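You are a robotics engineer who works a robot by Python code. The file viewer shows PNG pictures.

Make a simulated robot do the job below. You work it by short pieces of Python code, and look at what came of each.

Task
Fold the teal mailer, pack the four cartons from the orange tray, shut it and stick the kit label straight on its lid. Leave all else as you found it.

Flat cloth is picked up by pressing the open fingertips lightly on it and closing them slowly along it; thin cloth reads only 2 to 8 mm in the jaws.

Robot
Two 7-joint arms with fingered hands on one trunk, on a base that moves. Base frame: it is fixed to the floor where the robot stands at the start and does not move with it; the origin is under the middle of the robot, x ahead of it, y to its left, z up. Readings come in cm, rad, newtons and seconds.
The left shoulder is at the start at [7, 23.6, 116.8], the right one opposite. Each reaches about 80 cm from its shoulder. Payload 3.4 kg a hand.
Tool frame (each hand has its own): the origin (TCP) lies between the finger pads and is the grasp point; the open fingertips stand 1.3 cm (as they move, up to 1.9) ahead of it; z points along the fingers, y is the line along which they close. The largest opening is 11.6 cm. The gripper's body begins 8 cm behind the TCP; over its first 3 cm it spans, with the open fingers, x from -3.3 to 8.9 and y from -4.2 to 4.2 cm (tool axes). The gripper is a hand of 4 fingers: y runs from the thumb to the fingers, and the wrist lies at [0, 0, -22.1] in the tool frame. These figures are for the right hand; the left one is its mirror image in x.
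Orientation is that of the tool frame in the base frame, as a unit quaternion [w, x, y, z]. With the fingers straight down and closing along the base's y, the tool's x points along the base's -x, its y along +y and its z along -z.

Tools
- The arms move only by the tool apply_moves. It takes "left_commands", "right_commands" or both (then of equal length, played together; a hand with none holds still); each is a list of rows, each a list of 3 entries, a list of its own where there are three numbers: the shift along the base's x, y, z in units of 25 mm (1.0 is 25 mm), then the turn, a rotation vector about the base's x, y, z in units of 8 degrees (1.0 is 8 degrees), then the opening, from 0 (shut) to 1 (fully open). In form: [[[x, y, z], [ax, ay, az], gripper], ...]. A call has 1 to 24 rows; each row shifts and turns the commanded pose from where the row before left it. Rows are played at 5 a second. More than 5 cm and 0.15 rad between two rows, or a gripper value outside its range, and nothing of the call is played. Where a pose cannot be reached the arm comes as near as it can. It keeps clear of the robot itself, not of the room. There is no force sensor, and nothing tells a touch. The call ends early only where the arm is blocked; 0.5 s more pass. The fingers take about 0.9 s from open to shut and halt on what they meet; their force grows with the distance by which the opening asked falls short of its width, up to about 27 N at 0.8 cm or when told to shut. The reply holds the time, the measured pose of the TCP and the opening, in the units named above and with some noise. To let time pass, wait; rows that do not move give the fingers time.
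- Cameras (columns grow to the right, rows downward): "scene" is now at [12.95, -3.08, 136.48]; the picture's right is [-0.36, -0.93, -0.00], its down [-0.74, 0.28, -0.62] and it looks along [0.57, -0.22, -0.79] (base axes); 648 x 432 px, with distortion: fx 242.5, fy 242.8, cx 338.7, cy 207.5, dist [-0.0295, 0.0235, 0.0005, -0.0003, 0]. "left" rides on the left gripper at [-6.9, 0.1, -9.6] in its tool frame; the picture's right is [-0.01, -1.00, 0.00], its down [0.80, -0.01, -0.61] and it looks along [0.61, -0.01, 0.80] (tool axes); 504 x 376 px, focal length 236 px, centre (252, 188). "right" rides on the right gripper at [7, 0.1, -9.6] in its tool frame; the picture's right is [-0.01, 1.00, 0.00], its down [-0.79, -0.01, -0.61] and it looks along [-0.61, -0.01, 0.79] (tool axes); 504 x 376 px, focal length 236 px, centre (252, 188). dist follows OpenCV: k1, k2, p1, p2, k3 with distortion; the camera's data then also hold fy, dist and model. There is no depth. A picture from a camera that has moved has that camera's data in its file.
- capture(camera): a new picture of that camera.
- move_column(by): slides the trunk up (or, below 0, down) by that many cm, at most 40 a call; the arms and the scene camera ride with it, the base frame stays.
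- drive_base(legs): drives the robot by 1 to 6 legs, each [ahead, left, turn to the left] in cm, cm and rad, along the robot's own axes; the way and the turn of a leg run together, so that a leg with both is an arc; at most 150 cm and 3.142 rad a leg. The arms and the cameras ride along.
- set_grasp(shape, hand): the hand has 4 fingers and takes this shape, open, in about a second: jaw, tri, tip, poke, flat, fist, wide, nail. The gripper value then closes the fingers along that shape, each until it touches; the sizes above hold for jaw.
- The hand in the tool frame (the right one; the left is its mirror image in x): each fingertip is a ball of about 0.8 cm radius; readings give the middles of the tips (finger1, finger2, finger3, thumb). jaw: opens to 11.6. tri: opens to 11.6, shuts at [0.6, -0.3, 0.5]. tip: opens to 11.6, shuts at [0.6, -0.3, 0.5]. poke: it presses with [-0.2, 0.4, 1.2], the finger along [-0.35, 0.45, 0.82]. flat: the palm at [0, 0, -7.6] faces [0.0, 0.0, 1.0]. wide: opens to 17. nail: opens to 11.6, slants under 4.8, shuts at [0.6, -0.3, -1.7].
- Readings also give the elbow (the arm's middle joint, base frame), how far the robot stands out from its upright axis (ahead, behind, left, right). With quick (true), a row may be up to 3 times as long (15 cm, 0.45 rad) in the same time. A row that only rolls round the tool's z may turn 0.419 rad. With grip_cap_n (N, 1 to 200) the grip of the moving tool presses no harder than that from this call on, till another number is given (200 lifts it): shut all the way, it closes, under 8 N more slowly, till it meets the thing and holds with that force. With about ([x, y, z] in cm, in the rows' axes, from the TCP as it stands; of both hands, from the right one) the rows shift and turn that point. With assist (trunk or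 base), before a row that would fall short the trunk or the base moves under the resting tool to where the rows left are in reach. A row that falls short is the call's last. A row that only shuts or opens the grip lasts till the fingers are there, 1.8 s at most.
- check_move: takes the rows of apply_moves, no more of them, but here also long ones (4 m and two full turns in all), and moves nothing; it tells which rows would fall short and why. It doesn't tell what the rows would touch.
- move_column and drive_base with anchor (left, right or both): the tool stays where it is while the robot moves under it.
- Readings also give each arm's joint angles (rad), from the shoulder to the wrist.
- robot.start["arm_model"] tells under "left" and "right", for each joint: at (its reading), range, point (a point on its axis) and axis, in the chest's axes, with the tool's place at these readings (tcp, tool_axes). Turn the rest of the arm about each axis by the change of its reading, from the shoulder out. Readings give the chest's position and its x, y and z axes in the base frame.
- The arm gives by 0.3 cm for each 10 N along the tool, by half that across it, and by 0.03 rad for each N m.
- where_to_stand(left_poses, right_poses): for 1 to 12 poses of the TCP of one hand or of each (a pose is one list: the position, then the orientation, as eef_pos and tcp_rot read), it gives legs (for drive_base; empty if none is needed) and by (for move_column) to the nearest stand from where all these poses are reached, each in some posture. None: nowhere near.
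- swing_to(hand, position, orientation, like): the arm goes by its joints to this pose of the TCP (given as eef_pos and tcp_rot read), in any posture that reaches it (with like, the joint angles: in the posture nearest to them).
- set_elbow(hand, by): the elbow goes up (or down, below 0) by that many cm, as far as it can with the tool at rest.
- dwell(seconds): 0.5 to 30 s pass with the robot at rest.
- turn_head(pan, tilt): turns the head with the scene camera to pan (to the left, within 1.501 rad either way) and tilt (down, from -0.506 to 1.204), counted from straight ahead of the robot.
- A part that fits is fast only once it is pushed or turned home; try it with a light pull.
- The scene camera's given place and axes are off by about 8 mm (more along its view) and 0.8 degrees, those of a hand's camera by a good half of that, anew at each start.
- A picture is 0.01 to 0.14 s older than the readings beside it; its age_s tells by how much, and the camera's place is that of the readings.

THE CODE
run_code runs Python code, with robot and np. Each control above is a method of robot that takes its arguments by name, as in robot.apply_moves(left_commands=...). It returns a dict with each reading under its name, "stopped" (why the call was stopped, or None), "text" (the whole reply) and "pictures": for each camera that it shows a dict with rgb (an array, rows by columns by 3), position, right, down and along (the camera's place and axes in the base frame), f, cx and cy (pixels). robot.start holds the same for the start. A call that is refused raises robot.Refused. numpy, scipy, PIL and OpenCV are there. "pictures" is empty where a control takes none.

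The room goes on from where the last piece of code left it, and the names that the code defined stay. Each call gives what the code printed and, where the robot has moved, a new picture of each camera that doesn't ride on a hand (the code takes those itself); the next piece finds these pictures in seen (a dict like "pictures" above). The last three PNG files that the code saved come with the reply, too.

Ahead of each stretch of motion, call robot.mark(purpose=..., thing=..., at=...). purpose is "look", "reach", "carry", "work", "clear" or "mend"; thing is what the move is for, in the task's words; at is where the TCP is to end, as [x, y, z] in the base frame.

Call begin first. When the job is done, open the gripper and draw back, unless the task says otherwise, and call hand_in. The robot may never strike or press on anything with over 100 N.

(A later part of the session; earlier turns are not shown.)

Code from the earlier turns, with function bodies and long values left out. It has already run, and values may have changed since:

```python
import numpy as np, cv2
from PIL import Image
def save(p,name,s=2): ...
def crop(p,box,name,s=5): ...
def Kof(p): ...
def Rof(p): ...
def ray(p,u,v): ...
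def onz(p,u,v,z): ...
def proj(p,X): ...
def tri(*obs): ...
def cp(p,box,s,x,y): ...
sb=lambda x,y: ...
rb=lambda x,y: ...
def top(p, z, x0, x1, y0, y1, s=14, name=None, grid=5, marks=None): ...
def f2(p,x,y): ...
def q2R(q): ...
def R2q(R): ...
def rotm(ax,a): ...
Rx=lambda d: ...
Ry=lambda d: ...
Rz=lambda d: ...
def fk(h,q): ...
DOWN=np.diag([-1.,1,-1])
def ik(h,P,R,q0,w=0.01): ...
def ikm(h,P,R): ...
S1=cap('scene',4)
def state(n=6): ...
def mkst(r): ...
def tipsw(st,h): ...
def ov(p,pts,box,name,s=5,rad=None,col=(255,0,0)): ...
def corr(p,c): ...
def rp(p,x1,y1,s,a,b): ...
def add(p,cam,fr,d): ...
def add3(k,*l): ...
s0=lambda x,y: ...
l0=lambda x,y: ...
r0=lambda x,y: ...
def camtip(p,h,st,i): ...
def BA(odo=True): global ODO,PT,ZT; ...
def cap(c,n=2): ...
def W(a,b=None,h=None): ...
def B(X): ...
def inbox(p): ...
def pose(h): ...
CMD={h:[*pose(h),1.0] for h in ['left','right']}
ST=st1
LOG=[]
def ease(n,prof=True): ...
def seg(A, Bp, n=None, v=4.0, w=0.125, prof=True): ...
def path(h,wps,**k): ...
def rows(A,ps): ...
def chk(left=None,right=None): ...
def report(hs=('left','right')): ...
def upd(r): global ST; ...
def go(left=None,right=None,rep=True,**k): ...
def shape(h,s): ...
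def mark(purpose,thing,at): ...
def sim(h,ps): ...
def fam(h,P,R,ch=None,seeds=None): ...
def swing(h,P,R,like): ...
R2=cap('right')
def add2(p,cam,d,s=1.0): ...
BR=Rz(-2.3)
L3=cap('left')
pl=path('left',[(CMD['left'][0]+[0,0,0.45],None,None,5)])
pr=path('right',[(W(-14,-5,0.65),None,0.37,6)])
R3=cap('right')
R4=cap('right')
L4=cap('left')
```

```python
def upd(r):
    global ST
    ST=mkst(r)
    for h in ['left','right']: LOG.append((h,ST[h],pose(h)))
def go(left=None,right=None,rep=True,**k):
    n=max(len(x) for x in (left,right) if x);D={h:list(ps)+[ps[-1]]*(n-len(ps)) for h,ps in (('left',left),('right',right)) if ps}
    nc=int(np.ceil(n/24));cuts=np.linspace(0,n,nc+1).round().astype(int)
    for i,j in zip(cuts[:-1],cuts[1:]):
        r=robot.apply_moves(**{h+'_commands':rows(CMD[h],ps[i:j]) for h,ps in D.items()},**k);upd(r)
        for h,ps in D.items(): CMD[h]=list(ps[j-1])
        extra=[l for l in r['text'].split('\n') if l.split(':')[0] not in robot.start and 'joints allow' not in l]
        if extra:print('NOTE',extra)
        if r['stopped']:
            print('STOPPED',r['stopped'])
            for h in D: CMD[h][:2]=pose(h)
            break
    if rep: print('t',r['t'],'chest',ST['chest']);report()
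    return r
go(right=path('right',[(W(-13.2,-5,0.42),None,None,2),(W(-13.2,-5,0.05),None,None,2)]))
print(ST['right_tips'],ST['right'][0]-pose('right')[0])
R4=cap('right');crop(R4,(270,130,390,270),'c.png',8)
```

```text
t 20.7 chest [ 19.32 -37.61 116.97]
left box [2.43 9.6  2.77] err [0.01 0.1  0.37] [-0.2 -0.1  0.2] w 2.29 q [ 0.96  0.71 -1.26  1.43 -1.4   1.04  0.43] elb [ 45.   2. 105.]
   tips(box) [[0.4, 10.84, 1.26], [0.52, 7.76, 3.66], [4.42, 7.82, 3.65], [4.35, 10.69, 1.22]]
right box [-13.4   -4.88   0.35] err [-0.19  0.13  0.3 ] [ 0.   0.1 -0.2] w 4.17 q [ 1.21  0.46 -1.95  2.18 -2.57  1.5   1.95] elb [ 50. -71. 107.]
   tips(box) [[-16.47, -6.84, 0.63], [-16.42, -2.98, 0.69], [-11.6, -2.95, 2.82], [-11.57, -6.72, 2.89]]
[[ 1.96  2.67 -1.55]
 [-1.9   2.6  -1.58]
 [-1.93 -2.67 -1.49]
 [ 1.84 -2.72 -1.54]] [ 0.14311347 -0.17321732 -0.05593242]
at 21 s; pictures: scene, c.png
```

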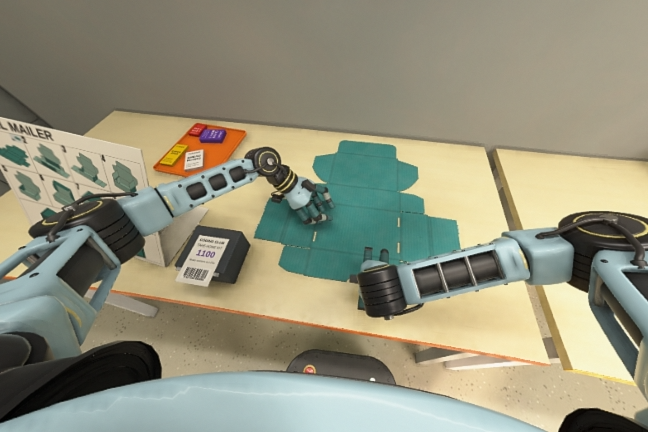

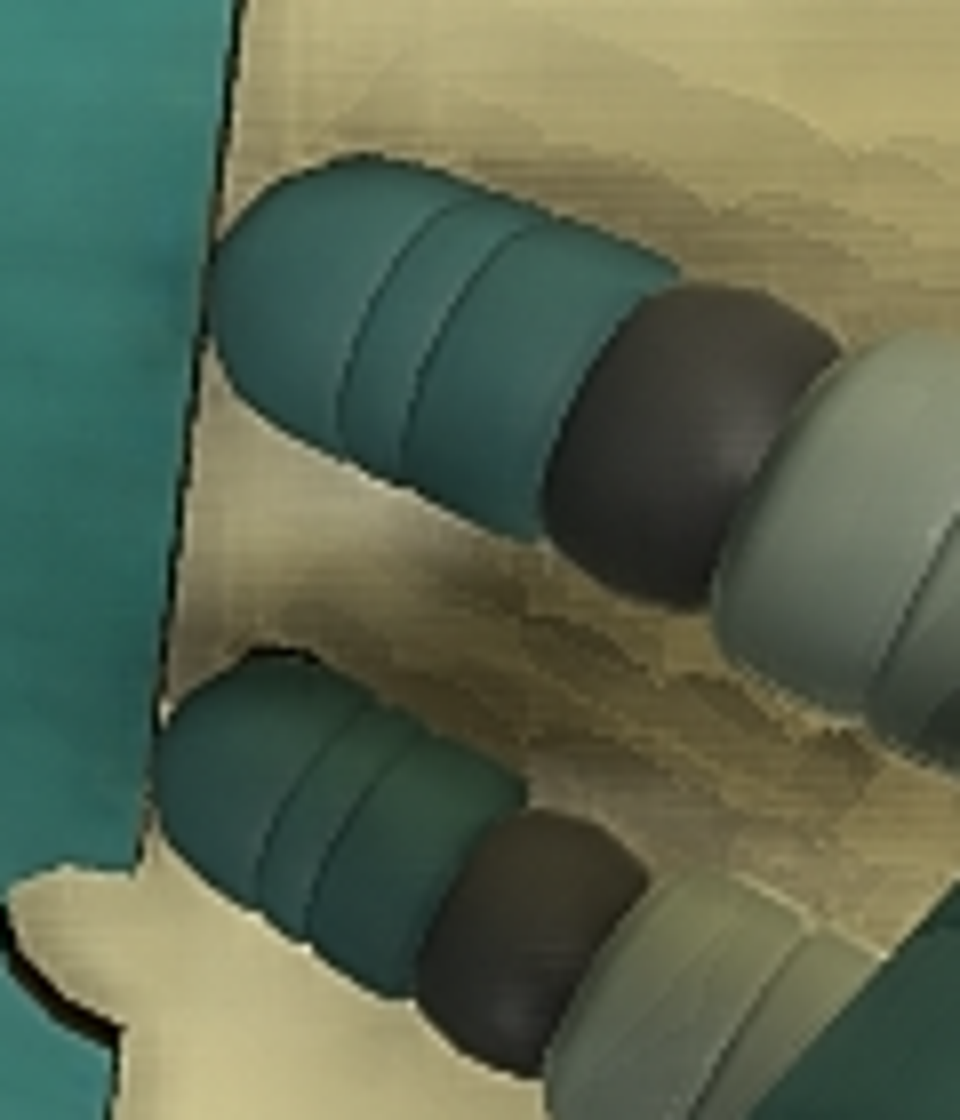

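```python
go(right=path('right',[(W(-12.0,-5,0.15),None,None,5)]))
print(ST['right_tips'])
R5=cap('right');crop(R5,(270,130,390,270),'c.png',8);save(R5,'b.png')
```

```text
t 22.1 chest [ 19.14 -37.41 116.89]
left box [2.23 9.75 2.68] err [-0.19  0.25  0.28] [-0.2 -0.1  0.2] w 2.33 q [ 0.96  0.71 -1.26  1.42 -1.4   1.04  0.43] elb [ 45.   2. 105.]
   tips(box) [[0.33, 10.96, 1.04], [0.32, 7.9, 3.57], [4.22, 7.96, 3.55], [4.17, 10.85, 1.22]]
right box [-12.31  -4.79   0.58] err [-0.31  0.22  0.43] [0.2 0.4 0.3] w 4.37 q [ 1.22  0.47 -1.93  2.16 -2.55  1.47  1.92] elb [ 50. -71. 107.]
   tips(box) [[-15.47, -6.76, 0.71], [-15.49, -2.95, 0.69], [-10.52, -2.85, 3.05], [-10.46, -6.62, 3.11]]
[[ 1.93  2.83 -1.44]
 [-1.88  2.83 -1.4 ]
 [-1.93 -2.67 -1.49]
 [ 1.84 -2.72 -1.54]]
at 22 s; pictures: scene, c.png, b.png
```

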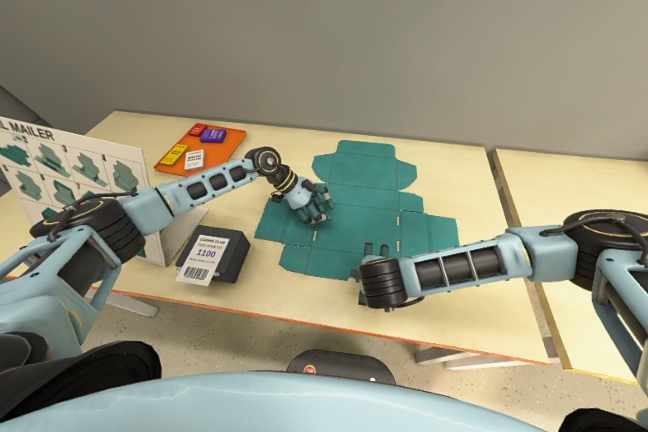

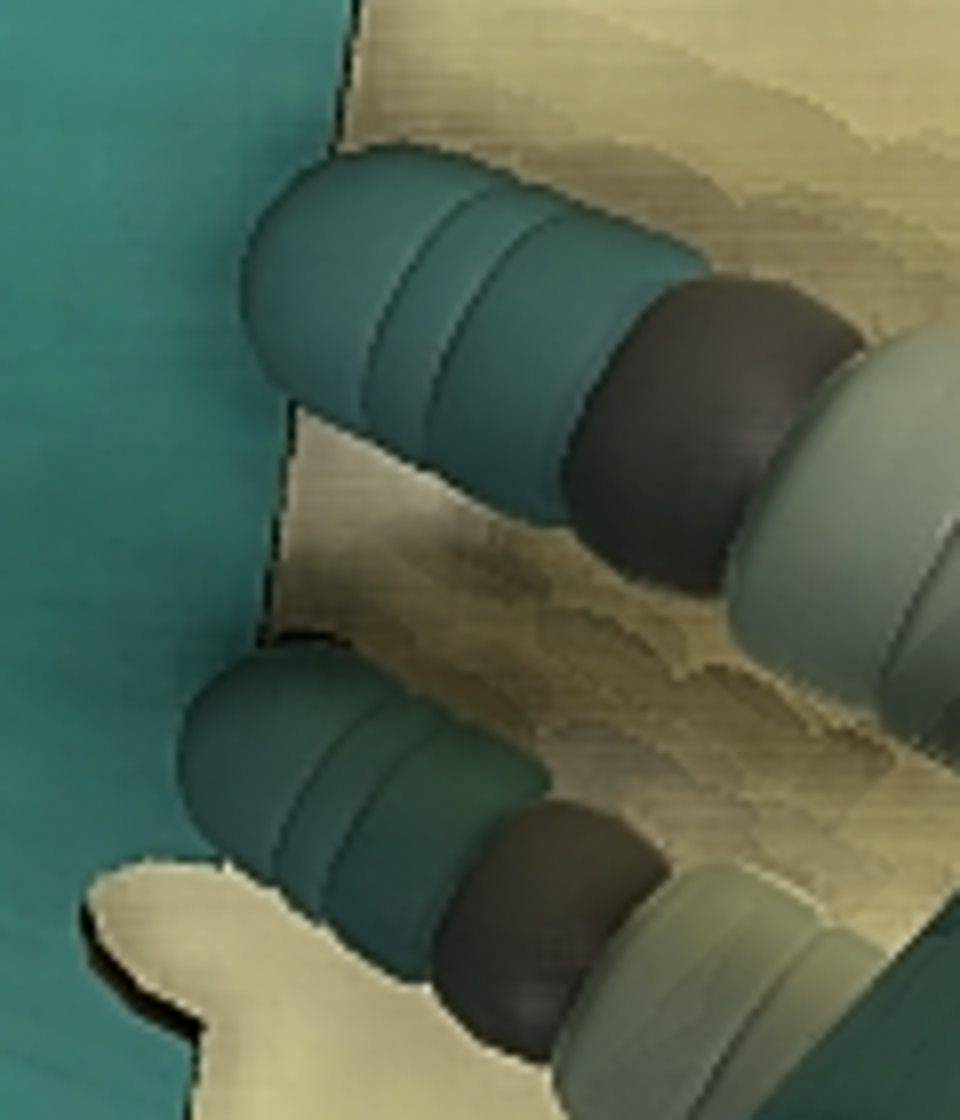

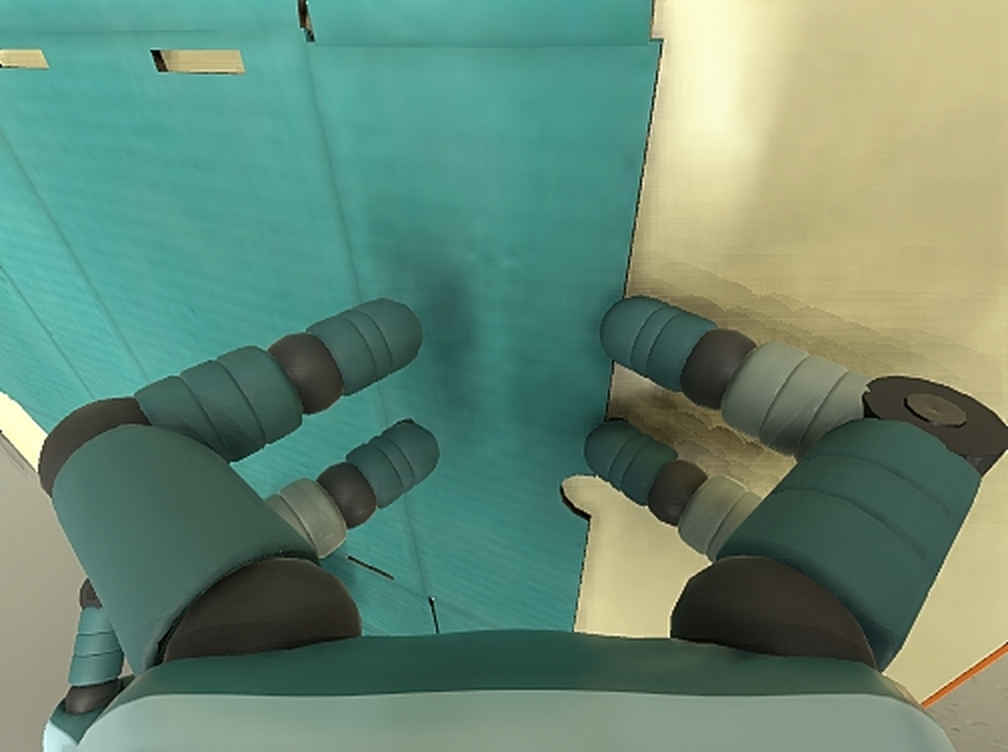

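```python
R5=cap('right',8);S5=cap('scene',4)
def enh(p,g=0.55):
    q=dict(p);q['rgb']=(255*(p['rgb']/255.)**g).astype(np.uint8);return q
a=Image.fromarray(enh(R5)['rgb']).crop((170,195,230,255)).resize((600,600),Image.BICUBIC)
b=Image.fromarray(enh(R5)['rgb']).crop((280,195,340,255)).resize((600,600),Image.BICUBIC)
c=Image.fromarray(enh(S1)['rgb']).crop((560,190,620,250)).resize((600,600),Image.BICUBIC)
d=Image.fromarray(enh(R2)['rgb']).crop((145,200,205,260)).resize((600,600),Image.BICUBIC)
I=Image.new('RGB',(1200,1200));I.paste(a,(0,0));I.paste(b,(600,0));I.paste(c,(0,600));I.paste(d,(600,600));I.save('a.png')
top(inbox(S5),0,-18,40,-30,30,18,'b.png',grid=2.5);
```

```text
at 22 s; pictures: a.png, b.png
```

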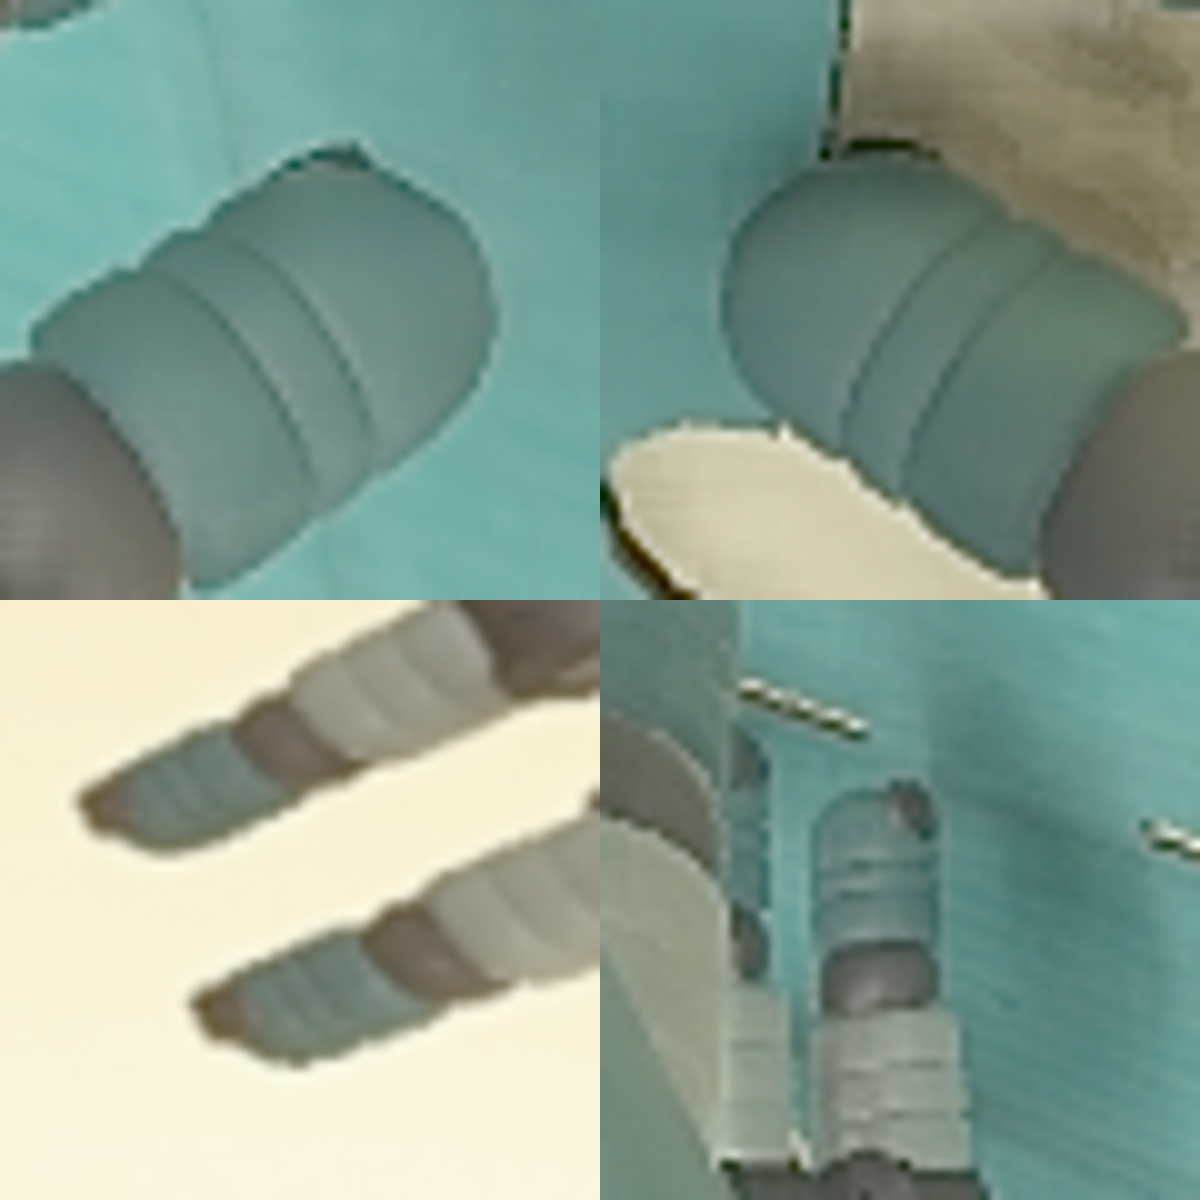

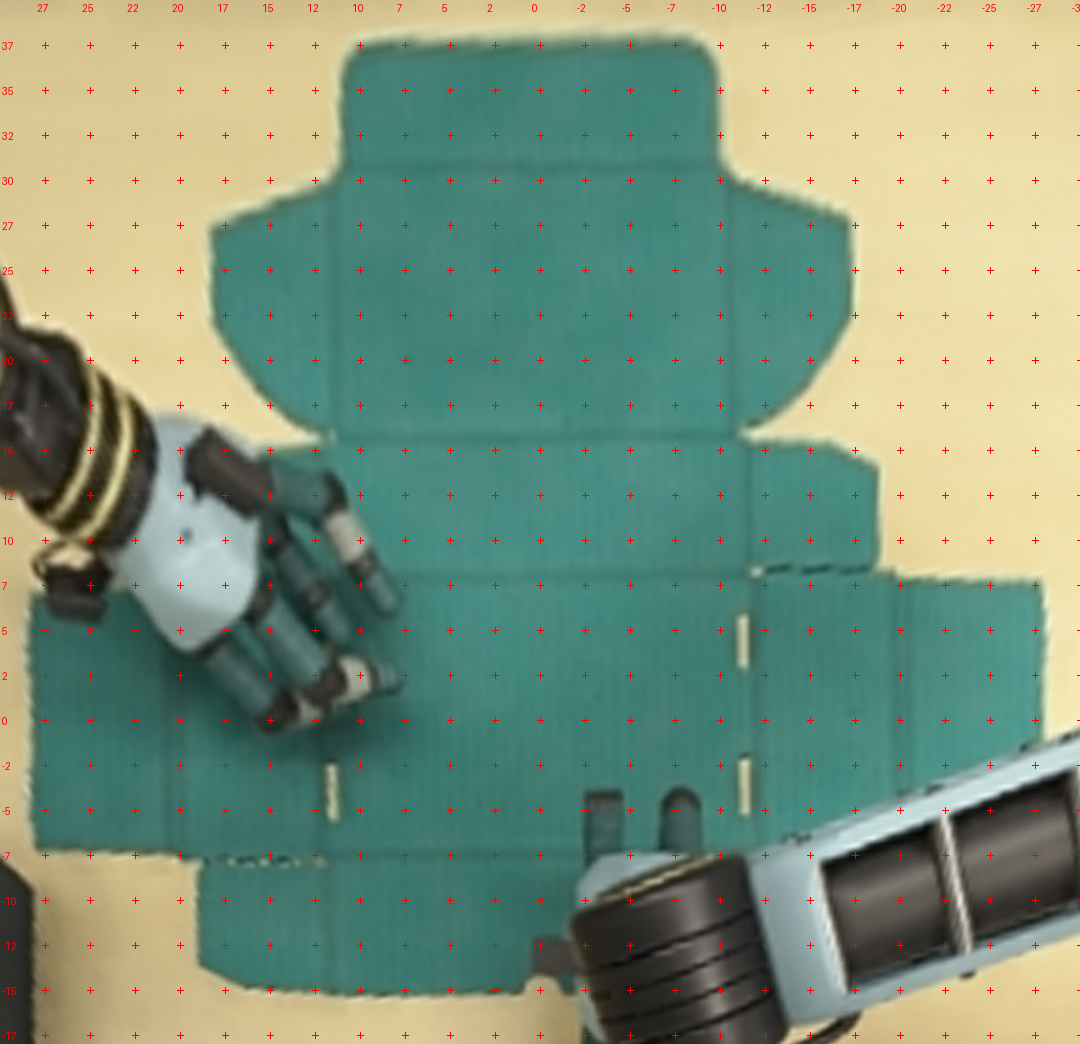

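```python
mark('work','teal mailer front wall',W(-11.75,-5,1.8))
go(right=path('right',[(W(-12.0,-5,0.55),None,None,1),(W(-11.75,-5,1.8),None,None,5)],prof=False))
print(ST['right_tips'])
R6=cap('right');crop(R6,(270,130,390,270),'c.png',8);save(R6,'b.png');save(cap('left'),'a.png')
```

```text
t 23.7 chest [ 19.38 -37.49 117.04]
left box [2.44 9.69 2.62] err [0.02 0.19 0.22] [-0.2  0.1  0.1] w 2.32 q [ 0.96  0.71 -1.26  1.43 -1.4   1.04  0.43] elb [ 45.   2. 105.]
   tips(box) [[0.4, 10.93, 1.22], [0.53, 7.85, 3.52], [4.43, 7.91, 3.49], [4.33, 10.83, 1.12]]
right box [-11.83  -4.82   1.9 ] err [-0.07  0.18  0.1 ] [0.1 0.  0.1] w 4.27 q [ 1.24  0.48 -1.91  2.18 -2.52  1.5   1.91] elb [ 50. -71. 108.]
   tips(box) [[-14.91, -6.78, 2.1], [-14.89, -3.0, 2.11], [-10.05, -2.89, 4.38], [-10.01, -6.66, 4.44]]
[[ 1.94  2.71 -1.49]
 [-1.84  2.67 -1.48]
 [-1.93 -2.67 -1.49]
 [ 1.84 -2.72 -1.54]]
at 24 s; pictures: scene, c.png, b.png, a.png
```

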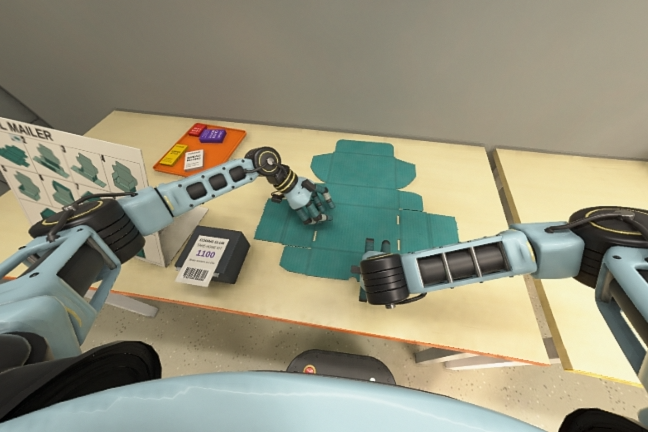

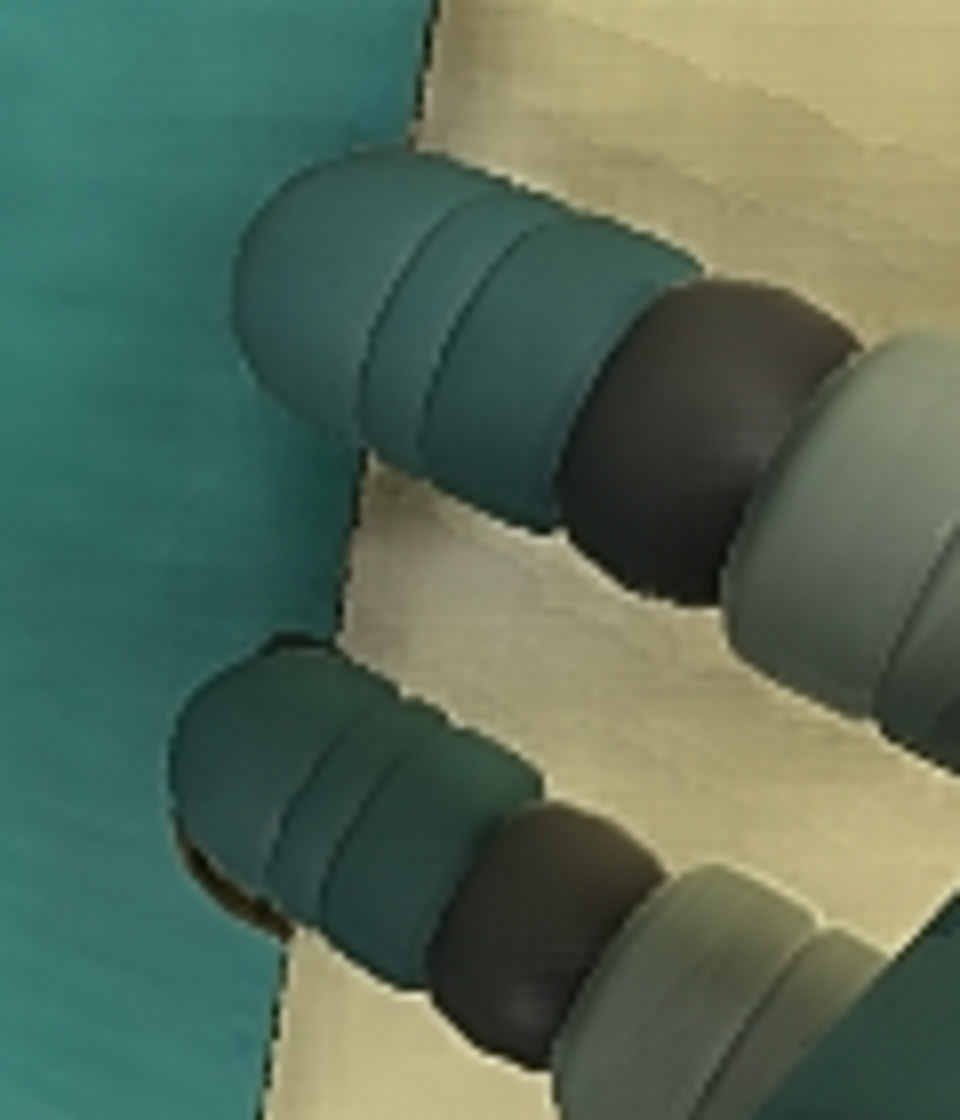

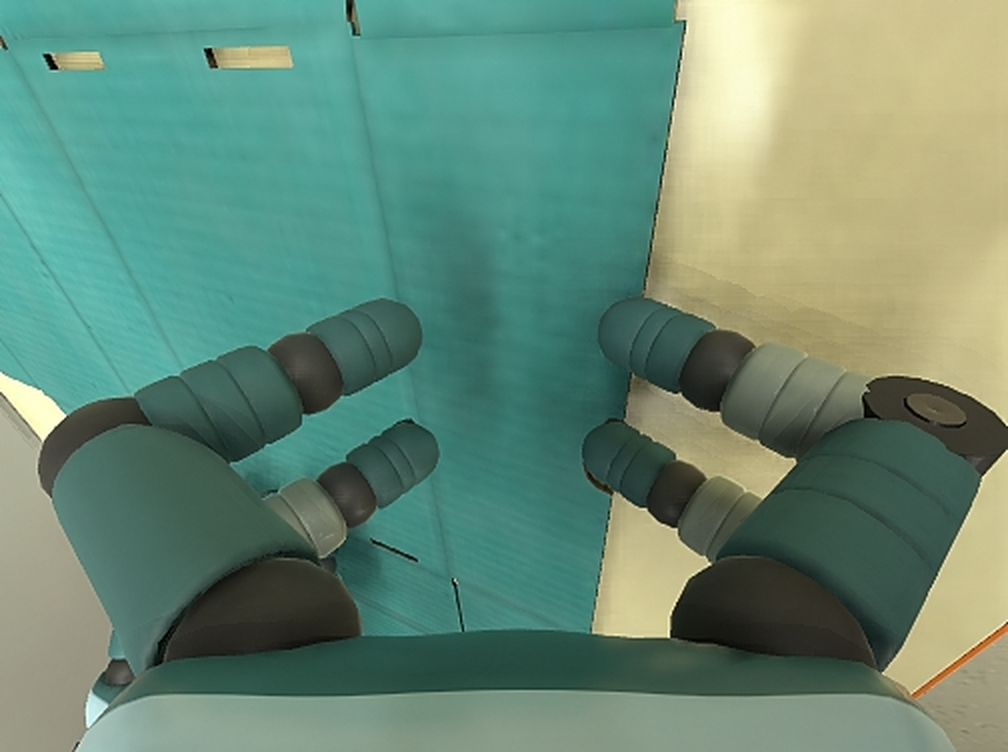

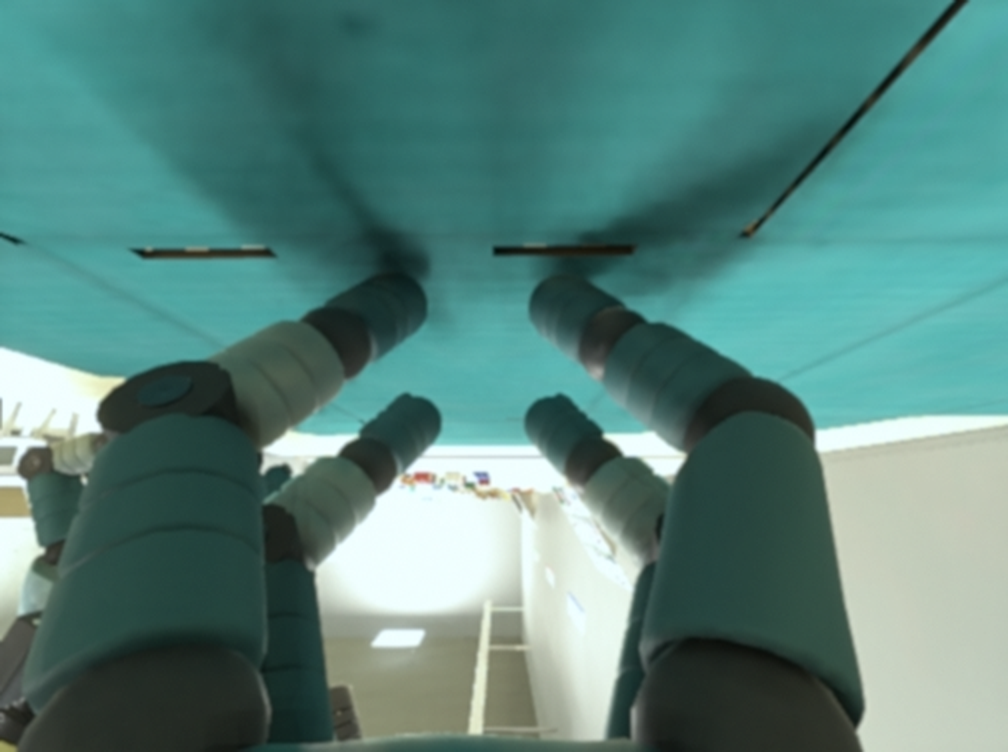

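```python
RR5=BR@Ry(-4)@Rz(90)@DOWN
mark('mend','teal mailer front wall',W(-13.5,6,-0.6))
pr=path('right',[(W(-13.5,6,1.0),RR5,None),(W(-13.5,6,-0.6),None,None,4)])
chk(right=pr)
go(right=pr)
print(ST['right_tips'])
R6=cap('right');crop(R6,(270,130,390,270),'c.png',8);save(R6,'b.png')
```

```text
check: every row is in reach
right fingertips at the last pose, as now bent (base frame): [[50.6, -33.2, 78.9], [50.8, -29.4, 78.9], [56.2, -29.6, 79.2], [56.0, -33.4, 79.2]]
t 25.6 chest [ 19.36 -37.42 116.67]
left box [2.41 9.71 2.64] err [-0.01  0.21  0.24] [-0.2  0.1  0.1] w 2.32 q [ 0.96  0.71 -1.26  1.43 -1.4   1.04  0.43] elb [ 45.   2. 104.]
   tips(box) [[0.46, 10.9, 1.1], [0.51, 7.87, 3.54], [4.4, 7.93, 3.5], [4.3, 10.85, 1.14]]
right box [-13.59   6.17  -0.44] err [-0.08  0.18  0.16] [ 0.2 -0.2  0.1] w 4.27 q [ 1.16  0.11 -1.73  1.68 -2.08  1.44  1.69] elb [ 51. -62. 105.]
   tips(box) [[-16.39, 4.22, 0.84], [-16.36, 8.0, 0.85], [-11.04, 8.1, 1.25], [-10.98, 4.33, 1.29]]
[[ 1.94  2.71 -1.49]
 [-1.84  2.67 -1.48]
 [-1.93 -2.67 -1.49]
 [ 1.84 -2.72 -1.54]]
at 26 s; pictures: scene, c.png, b.png
```

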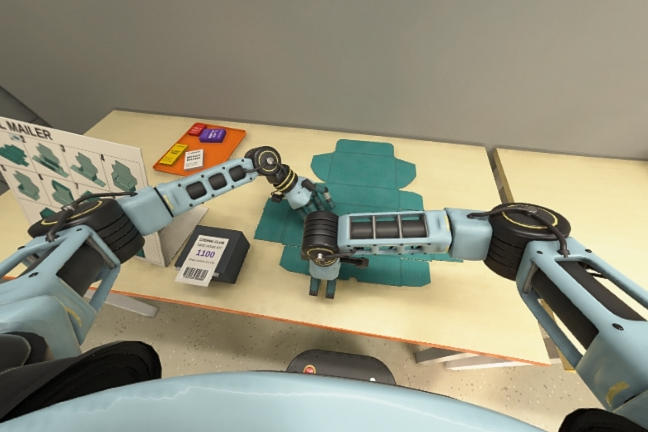

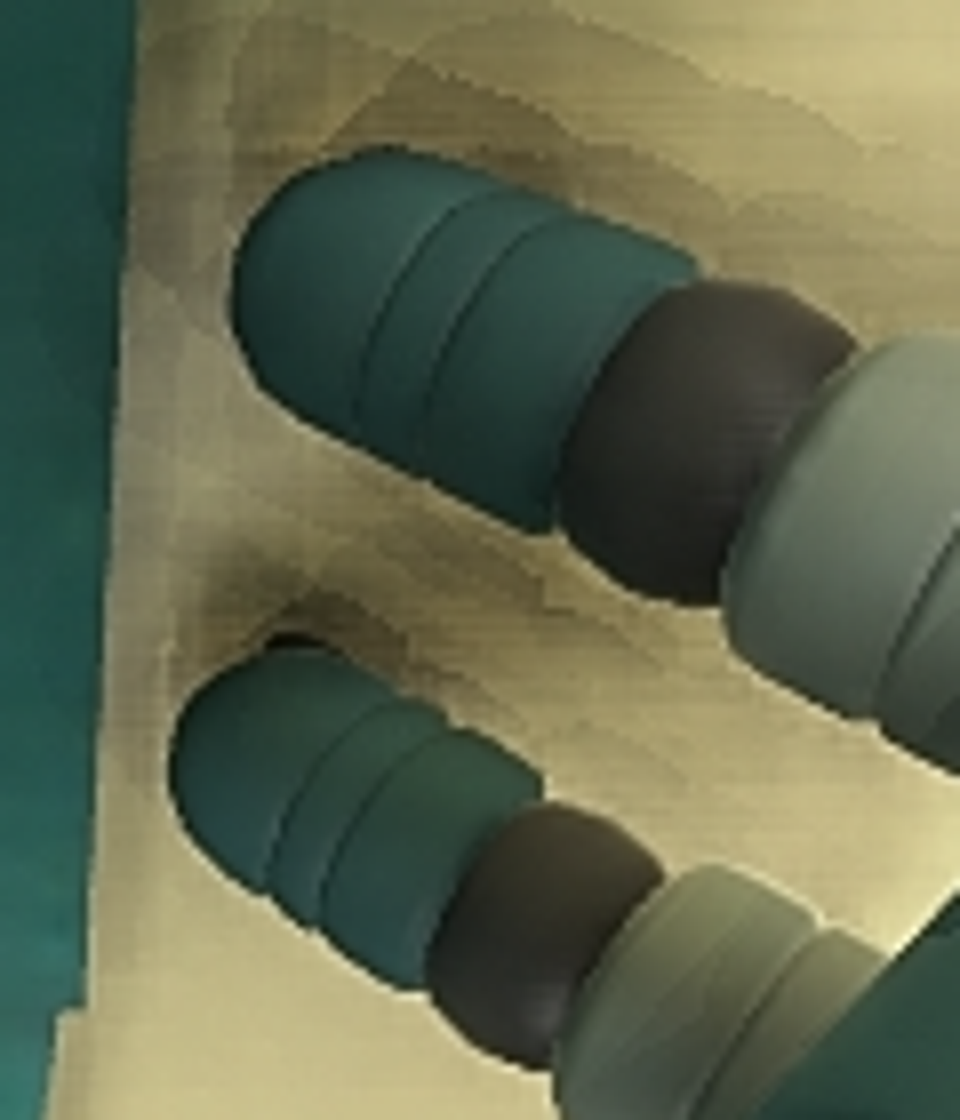

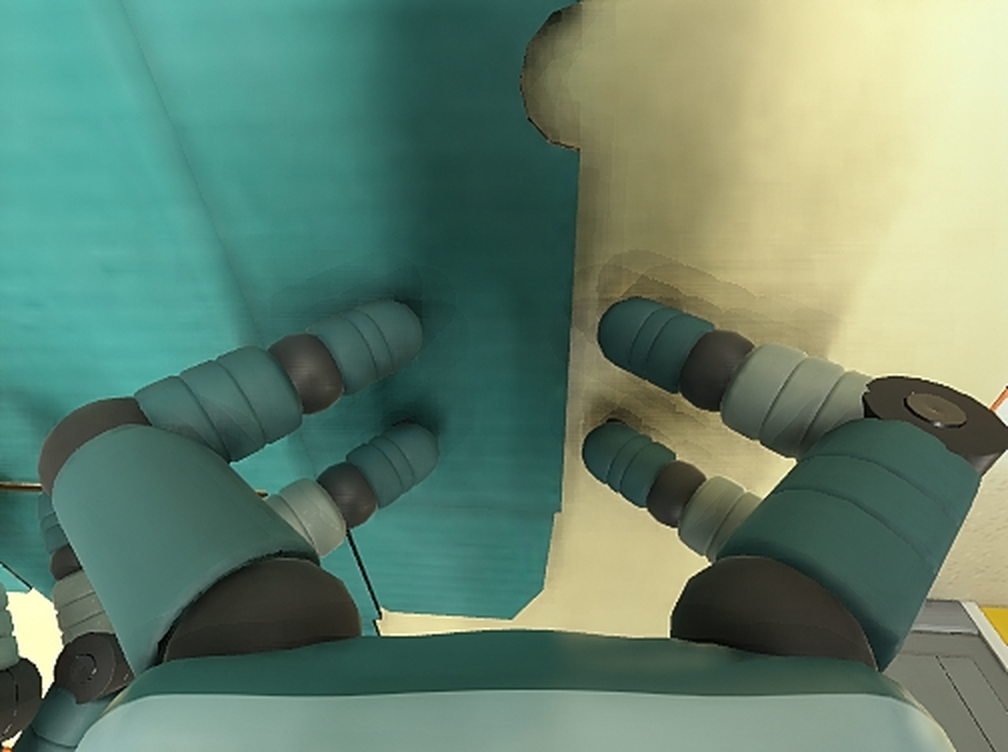

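```python
go(right=path('right',[(W(-13.3,6,-0.85),None,None,2)]))
print(ST['right_tips'])
R7=cap('right');crop(R7,(270,130,390,270),'a.png',8)
mark('work','teal mailer front wall',W(-12.2,6,-0.8))
go(right=path('right',[(W(-12.2,6,-0.8),None,None,5)]))
print(ST['right_tips'])
R8=cap('right');crop(R8,(270,130,390,270),'c.png',8);save(R8,'b.png')
```

```text
t 26.6 chest [ 19.33 -37.48 116.9 ]
left box [2.27 9.65 2.79] err [-0.15  0.16  0.39] [-0.2  0.1  0.2] w 2.32 q [ 0.96  0.71 -1.26  1.43 -1.4   1.04  0.43] elb [ 45.   2. 104.]
   tips(box) [[0.34, 10.84, 1.24], [0.37, 7.8, 3.69], [4.27, 7.86, 3.65], [4.16, 10.79, 1.29]]
right box [-13.37   6.31  -0.59] err [-0.06  0.32  0.26] [0.2 0.1 0. ] w 4.19 q [ 1.16  0.11 -1.73  1.67 -2.08  1.43  1.68] elb [ 51. -61. 105.]
   tips(box) [[-16.18, 4.37, 0.7], [-16.14, 8.15, 0.71], [-10.81, 8.24, 1.08], [-10.76, 4.47, 1.12]]
[[ 1.94  2.71 -1.49]
 [-1.84  2.67 -1.48]
 [-1.93 -2.67 -1.49]
 [ 1.84 -2.72 -1.54]]
t 28.1 chest [ 19.18 -37.48 116.8 ]
left box [2.24 9.65 2.79] err [-0.18  0.15  0.39] [-0.2  0.1  0.2] w 2.31 q [ 0.96  0.71 -1.26  1.42 -1.4   1.04  0.43] elb [ 45.   2. 104.]
   tips(box) [[0.31, 10.84, 1.24], [0.33, 7.8, 3.69], [4.23, 7.86, 3.66], [4.13, 10.79, 1.29]]
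right box [-12.52   6.31  -0.52] err [-0.31  0.32  0.28] [0.1 0.4 0.3] w 4.37 q [ 1.16  0.11 -1.72  1.64 -2.06  1.42  1.64] elb [ 51. -61. 105.]
   tips(box) [[-15.43, 4.43, 0.65], [-15.39, 8.24, 0.68], [-9.96, 8.25, 1.14], [-9.89, 4.48, 1.18]]
[[ 1.87  2.84 -1.36]
 [-1.94  2.78 -1.38]
 [-1.93 -2.67 -1.49]
 [ 1.84 -2.72 -1.54]]
at 28 s; pictures: scene, a.png, c.png, b.png
```

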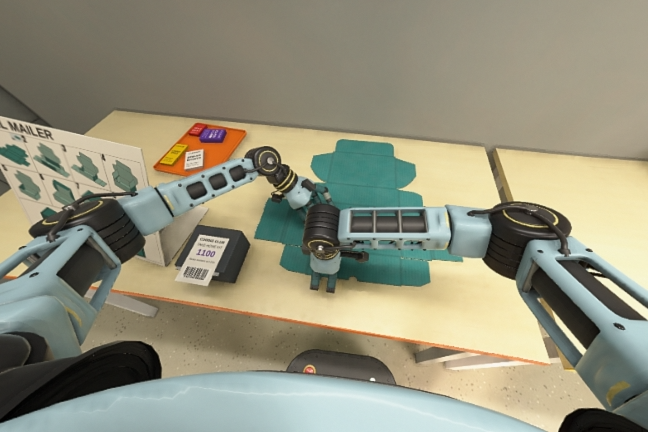

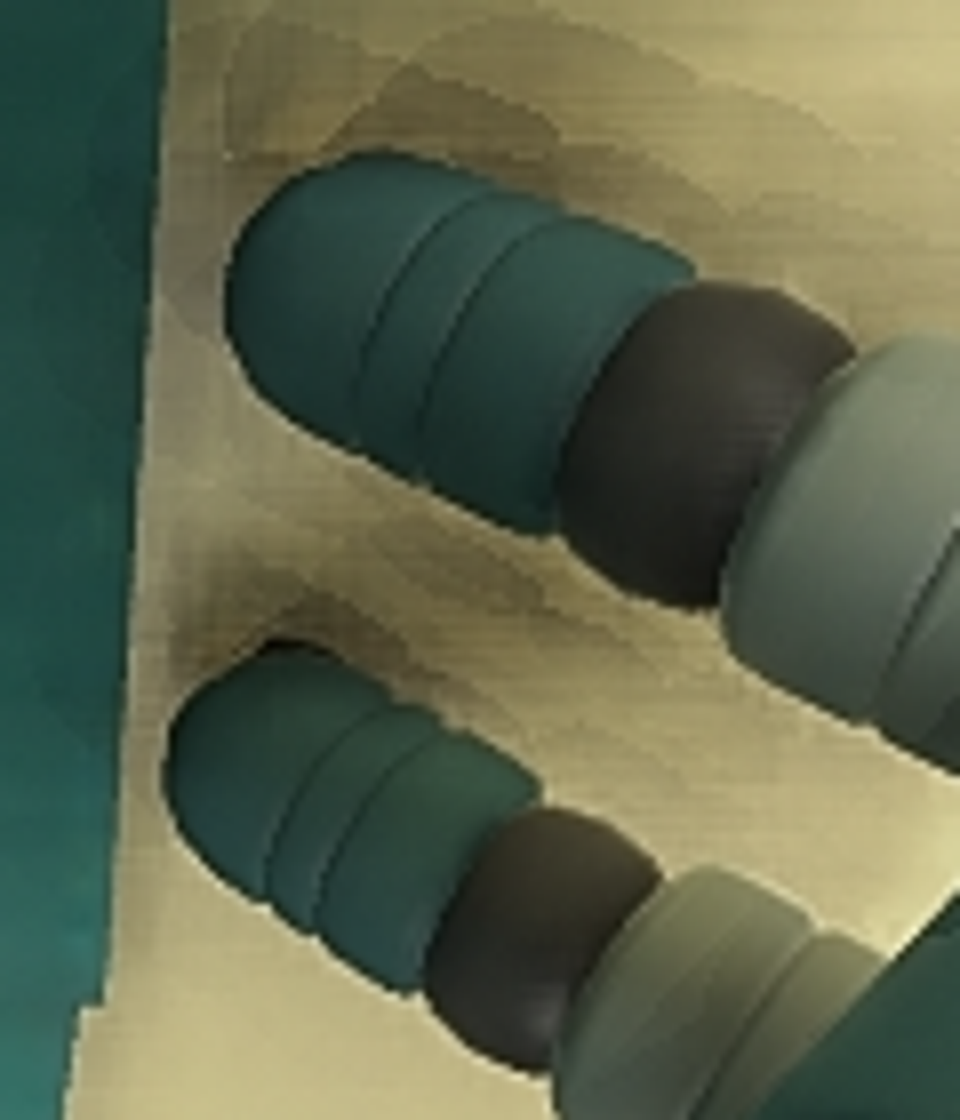

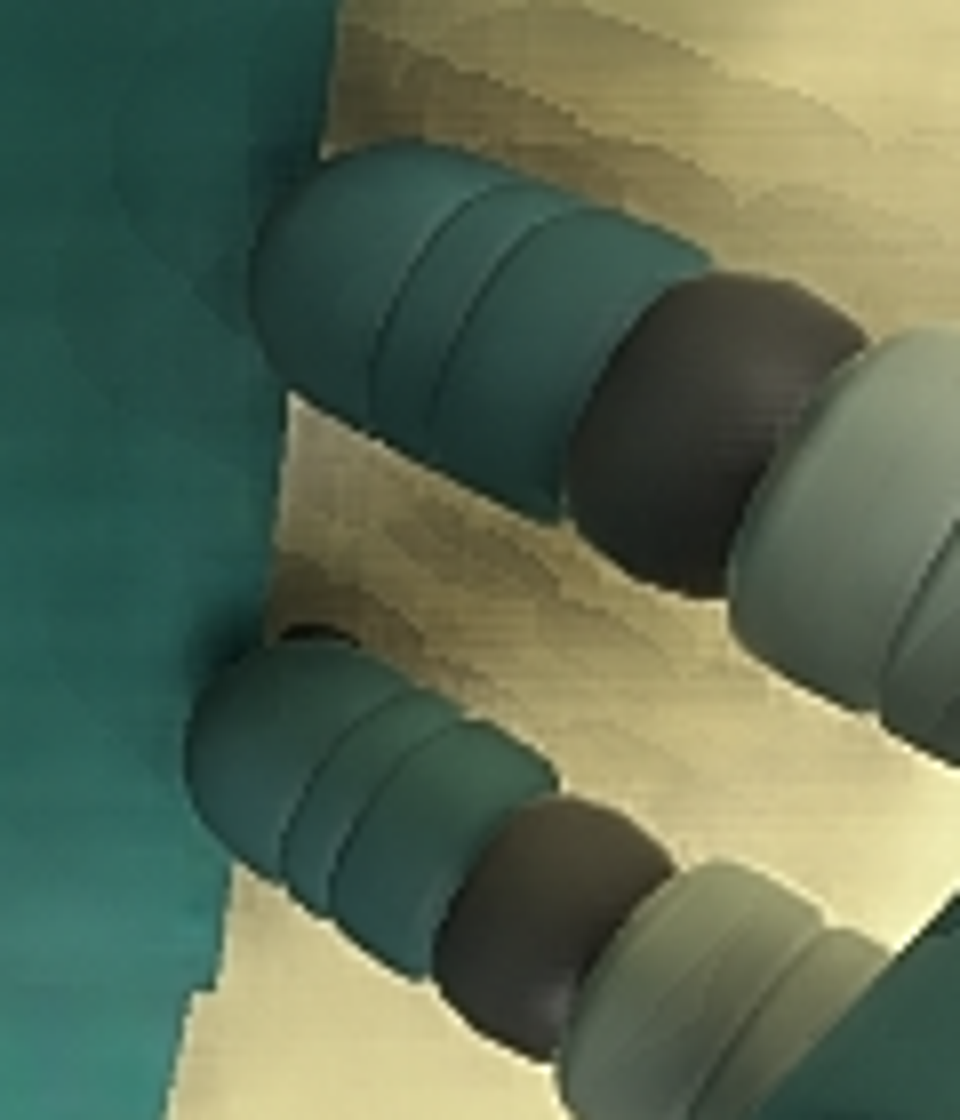

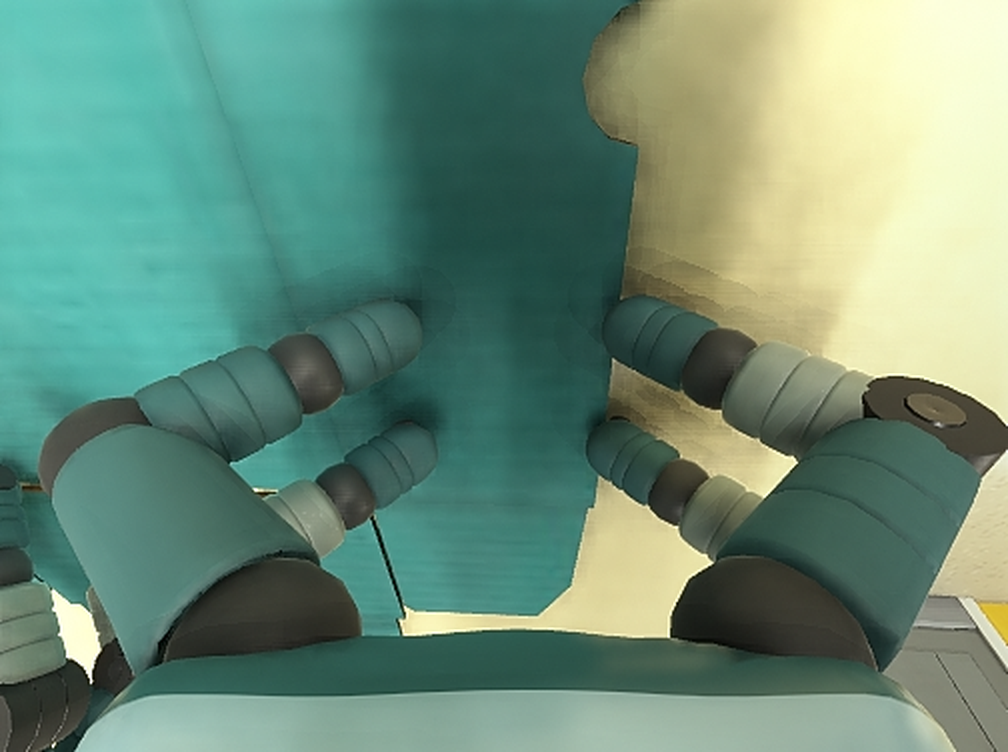

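```python
L8=cap('left',3);save(L8,'a.png');S8=cap('scene',3);top(inbox(S8),0,-18,40,-30,30,18,'b.png',grid=2.5);
for p,uv in [(R7,(270+135/8,130+600/8)),(R7,(270+160/8,130+100/8)),(R8,(270+268/8,130+600/8)),(R8,(270+328/8,130+100/8))]: print(B(onz(p,uv[0]-.5,uv[1]-.5,78.15)))
print(B(onz(R8,270+280/8-.5,130+632/8-.5,78.0)))
```

```text
[-15.15137744   7.2356962    0.        ]
[-15.00503828   3.55107411   0.        ]
[-15.19523747   7.25470533   0.        ]
[-15.07180789   3.56471161   0.        ]
[-15.34591348   7.67466952  -0.15      ]
at 28 s; pictures: a.png, b.png
```

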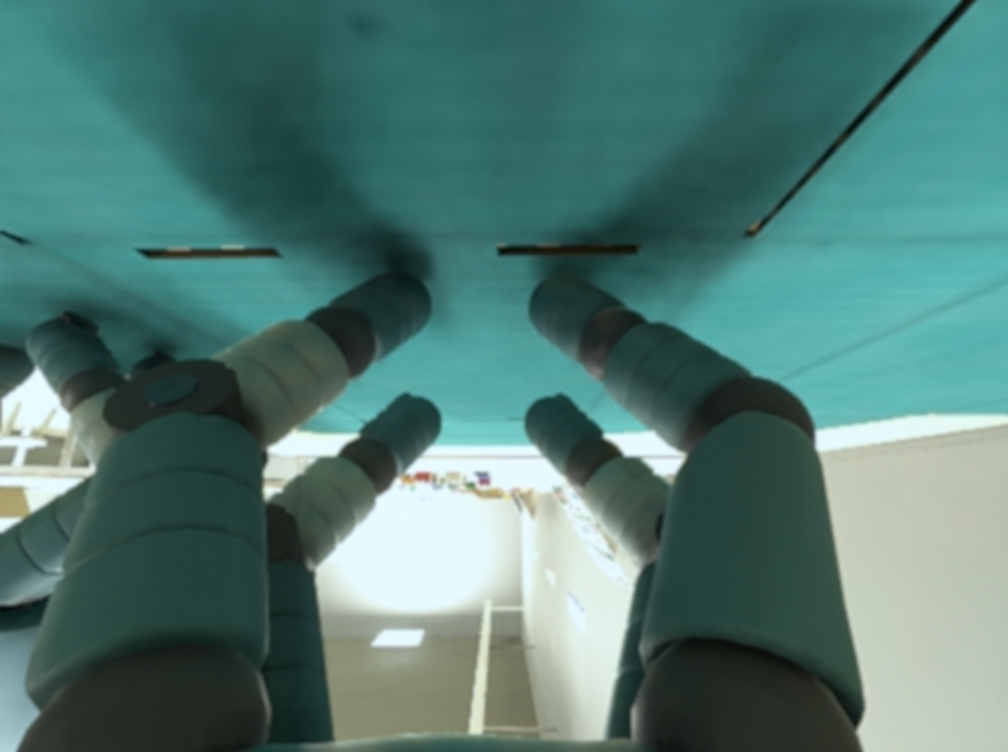

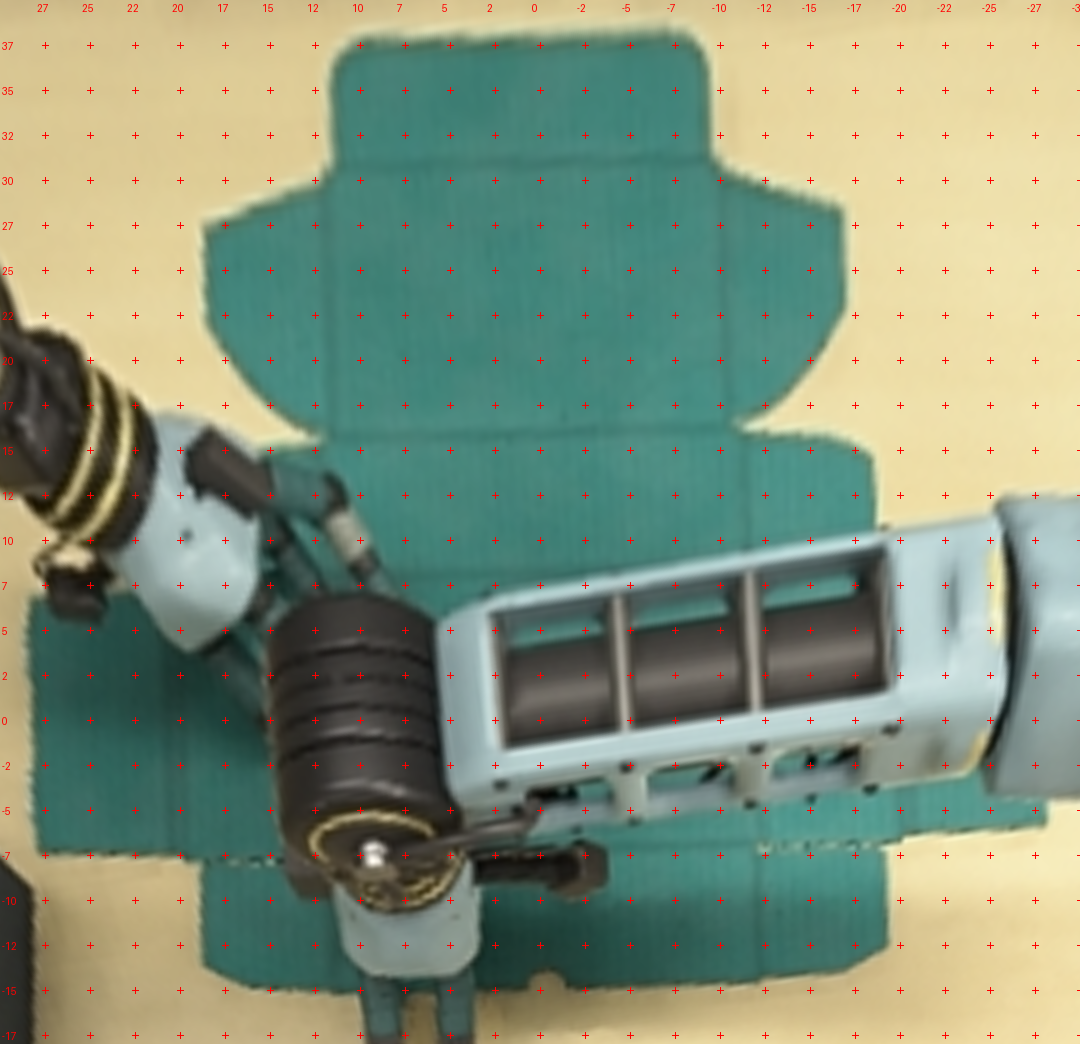

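```python
crop(enh(cap('left',8)),(0,140,70,210),'a.png',12)
go(right=path('right',[(W(-11.55,6,-0.75),None,None,4)]))
print(ST['right_tips'])
R9=cap('right');crop(R9,(270,130,390,270),'c.png',8);save(R9,'b.png')
```

```text
t 29.3 chest [ 19.16 -37.49 116.79]
left box [2.24 9.68 2.8 ] err [-0.18  0.19  0.4 ] [-0.1  0.1  0.2] w 2.31 q [ 0.96  0.71 -1.26  1.42 -1.4   1.05  0.43] elb [ 45.   2. 104.]
   tips(box) [[0.24, 10.95, 1.26], [0.34, 7.84, 3.69], [4.24, 7.89, 3.67], [4.13, 10.82, 1.3]]
right box [-12.     6.23  -0.57] err [-0.44  0.25  0.18] [0.3 0.3 0.5] w 4.23 q [ 1.17  0.11 -1.71  1.62 -2.05  1.42  1.62] elb [ 51. -61. 106.]
   tips(box) [[-14.78, 4.25, 0.72], [-14.89, 8.09, 0.74], [-9.45, 8.17, 1.1], [-9.37, 4.4, 1.13]]
[[ 1.95  2.7  -1.47]
 [-1.89  2.78 -1.48]
 [-1.93 -2.67 -1.49]
 [ 1.84 -2.72 -1.54]]
at 29 s; pictures: scene, a.png, c.png, b.png
```

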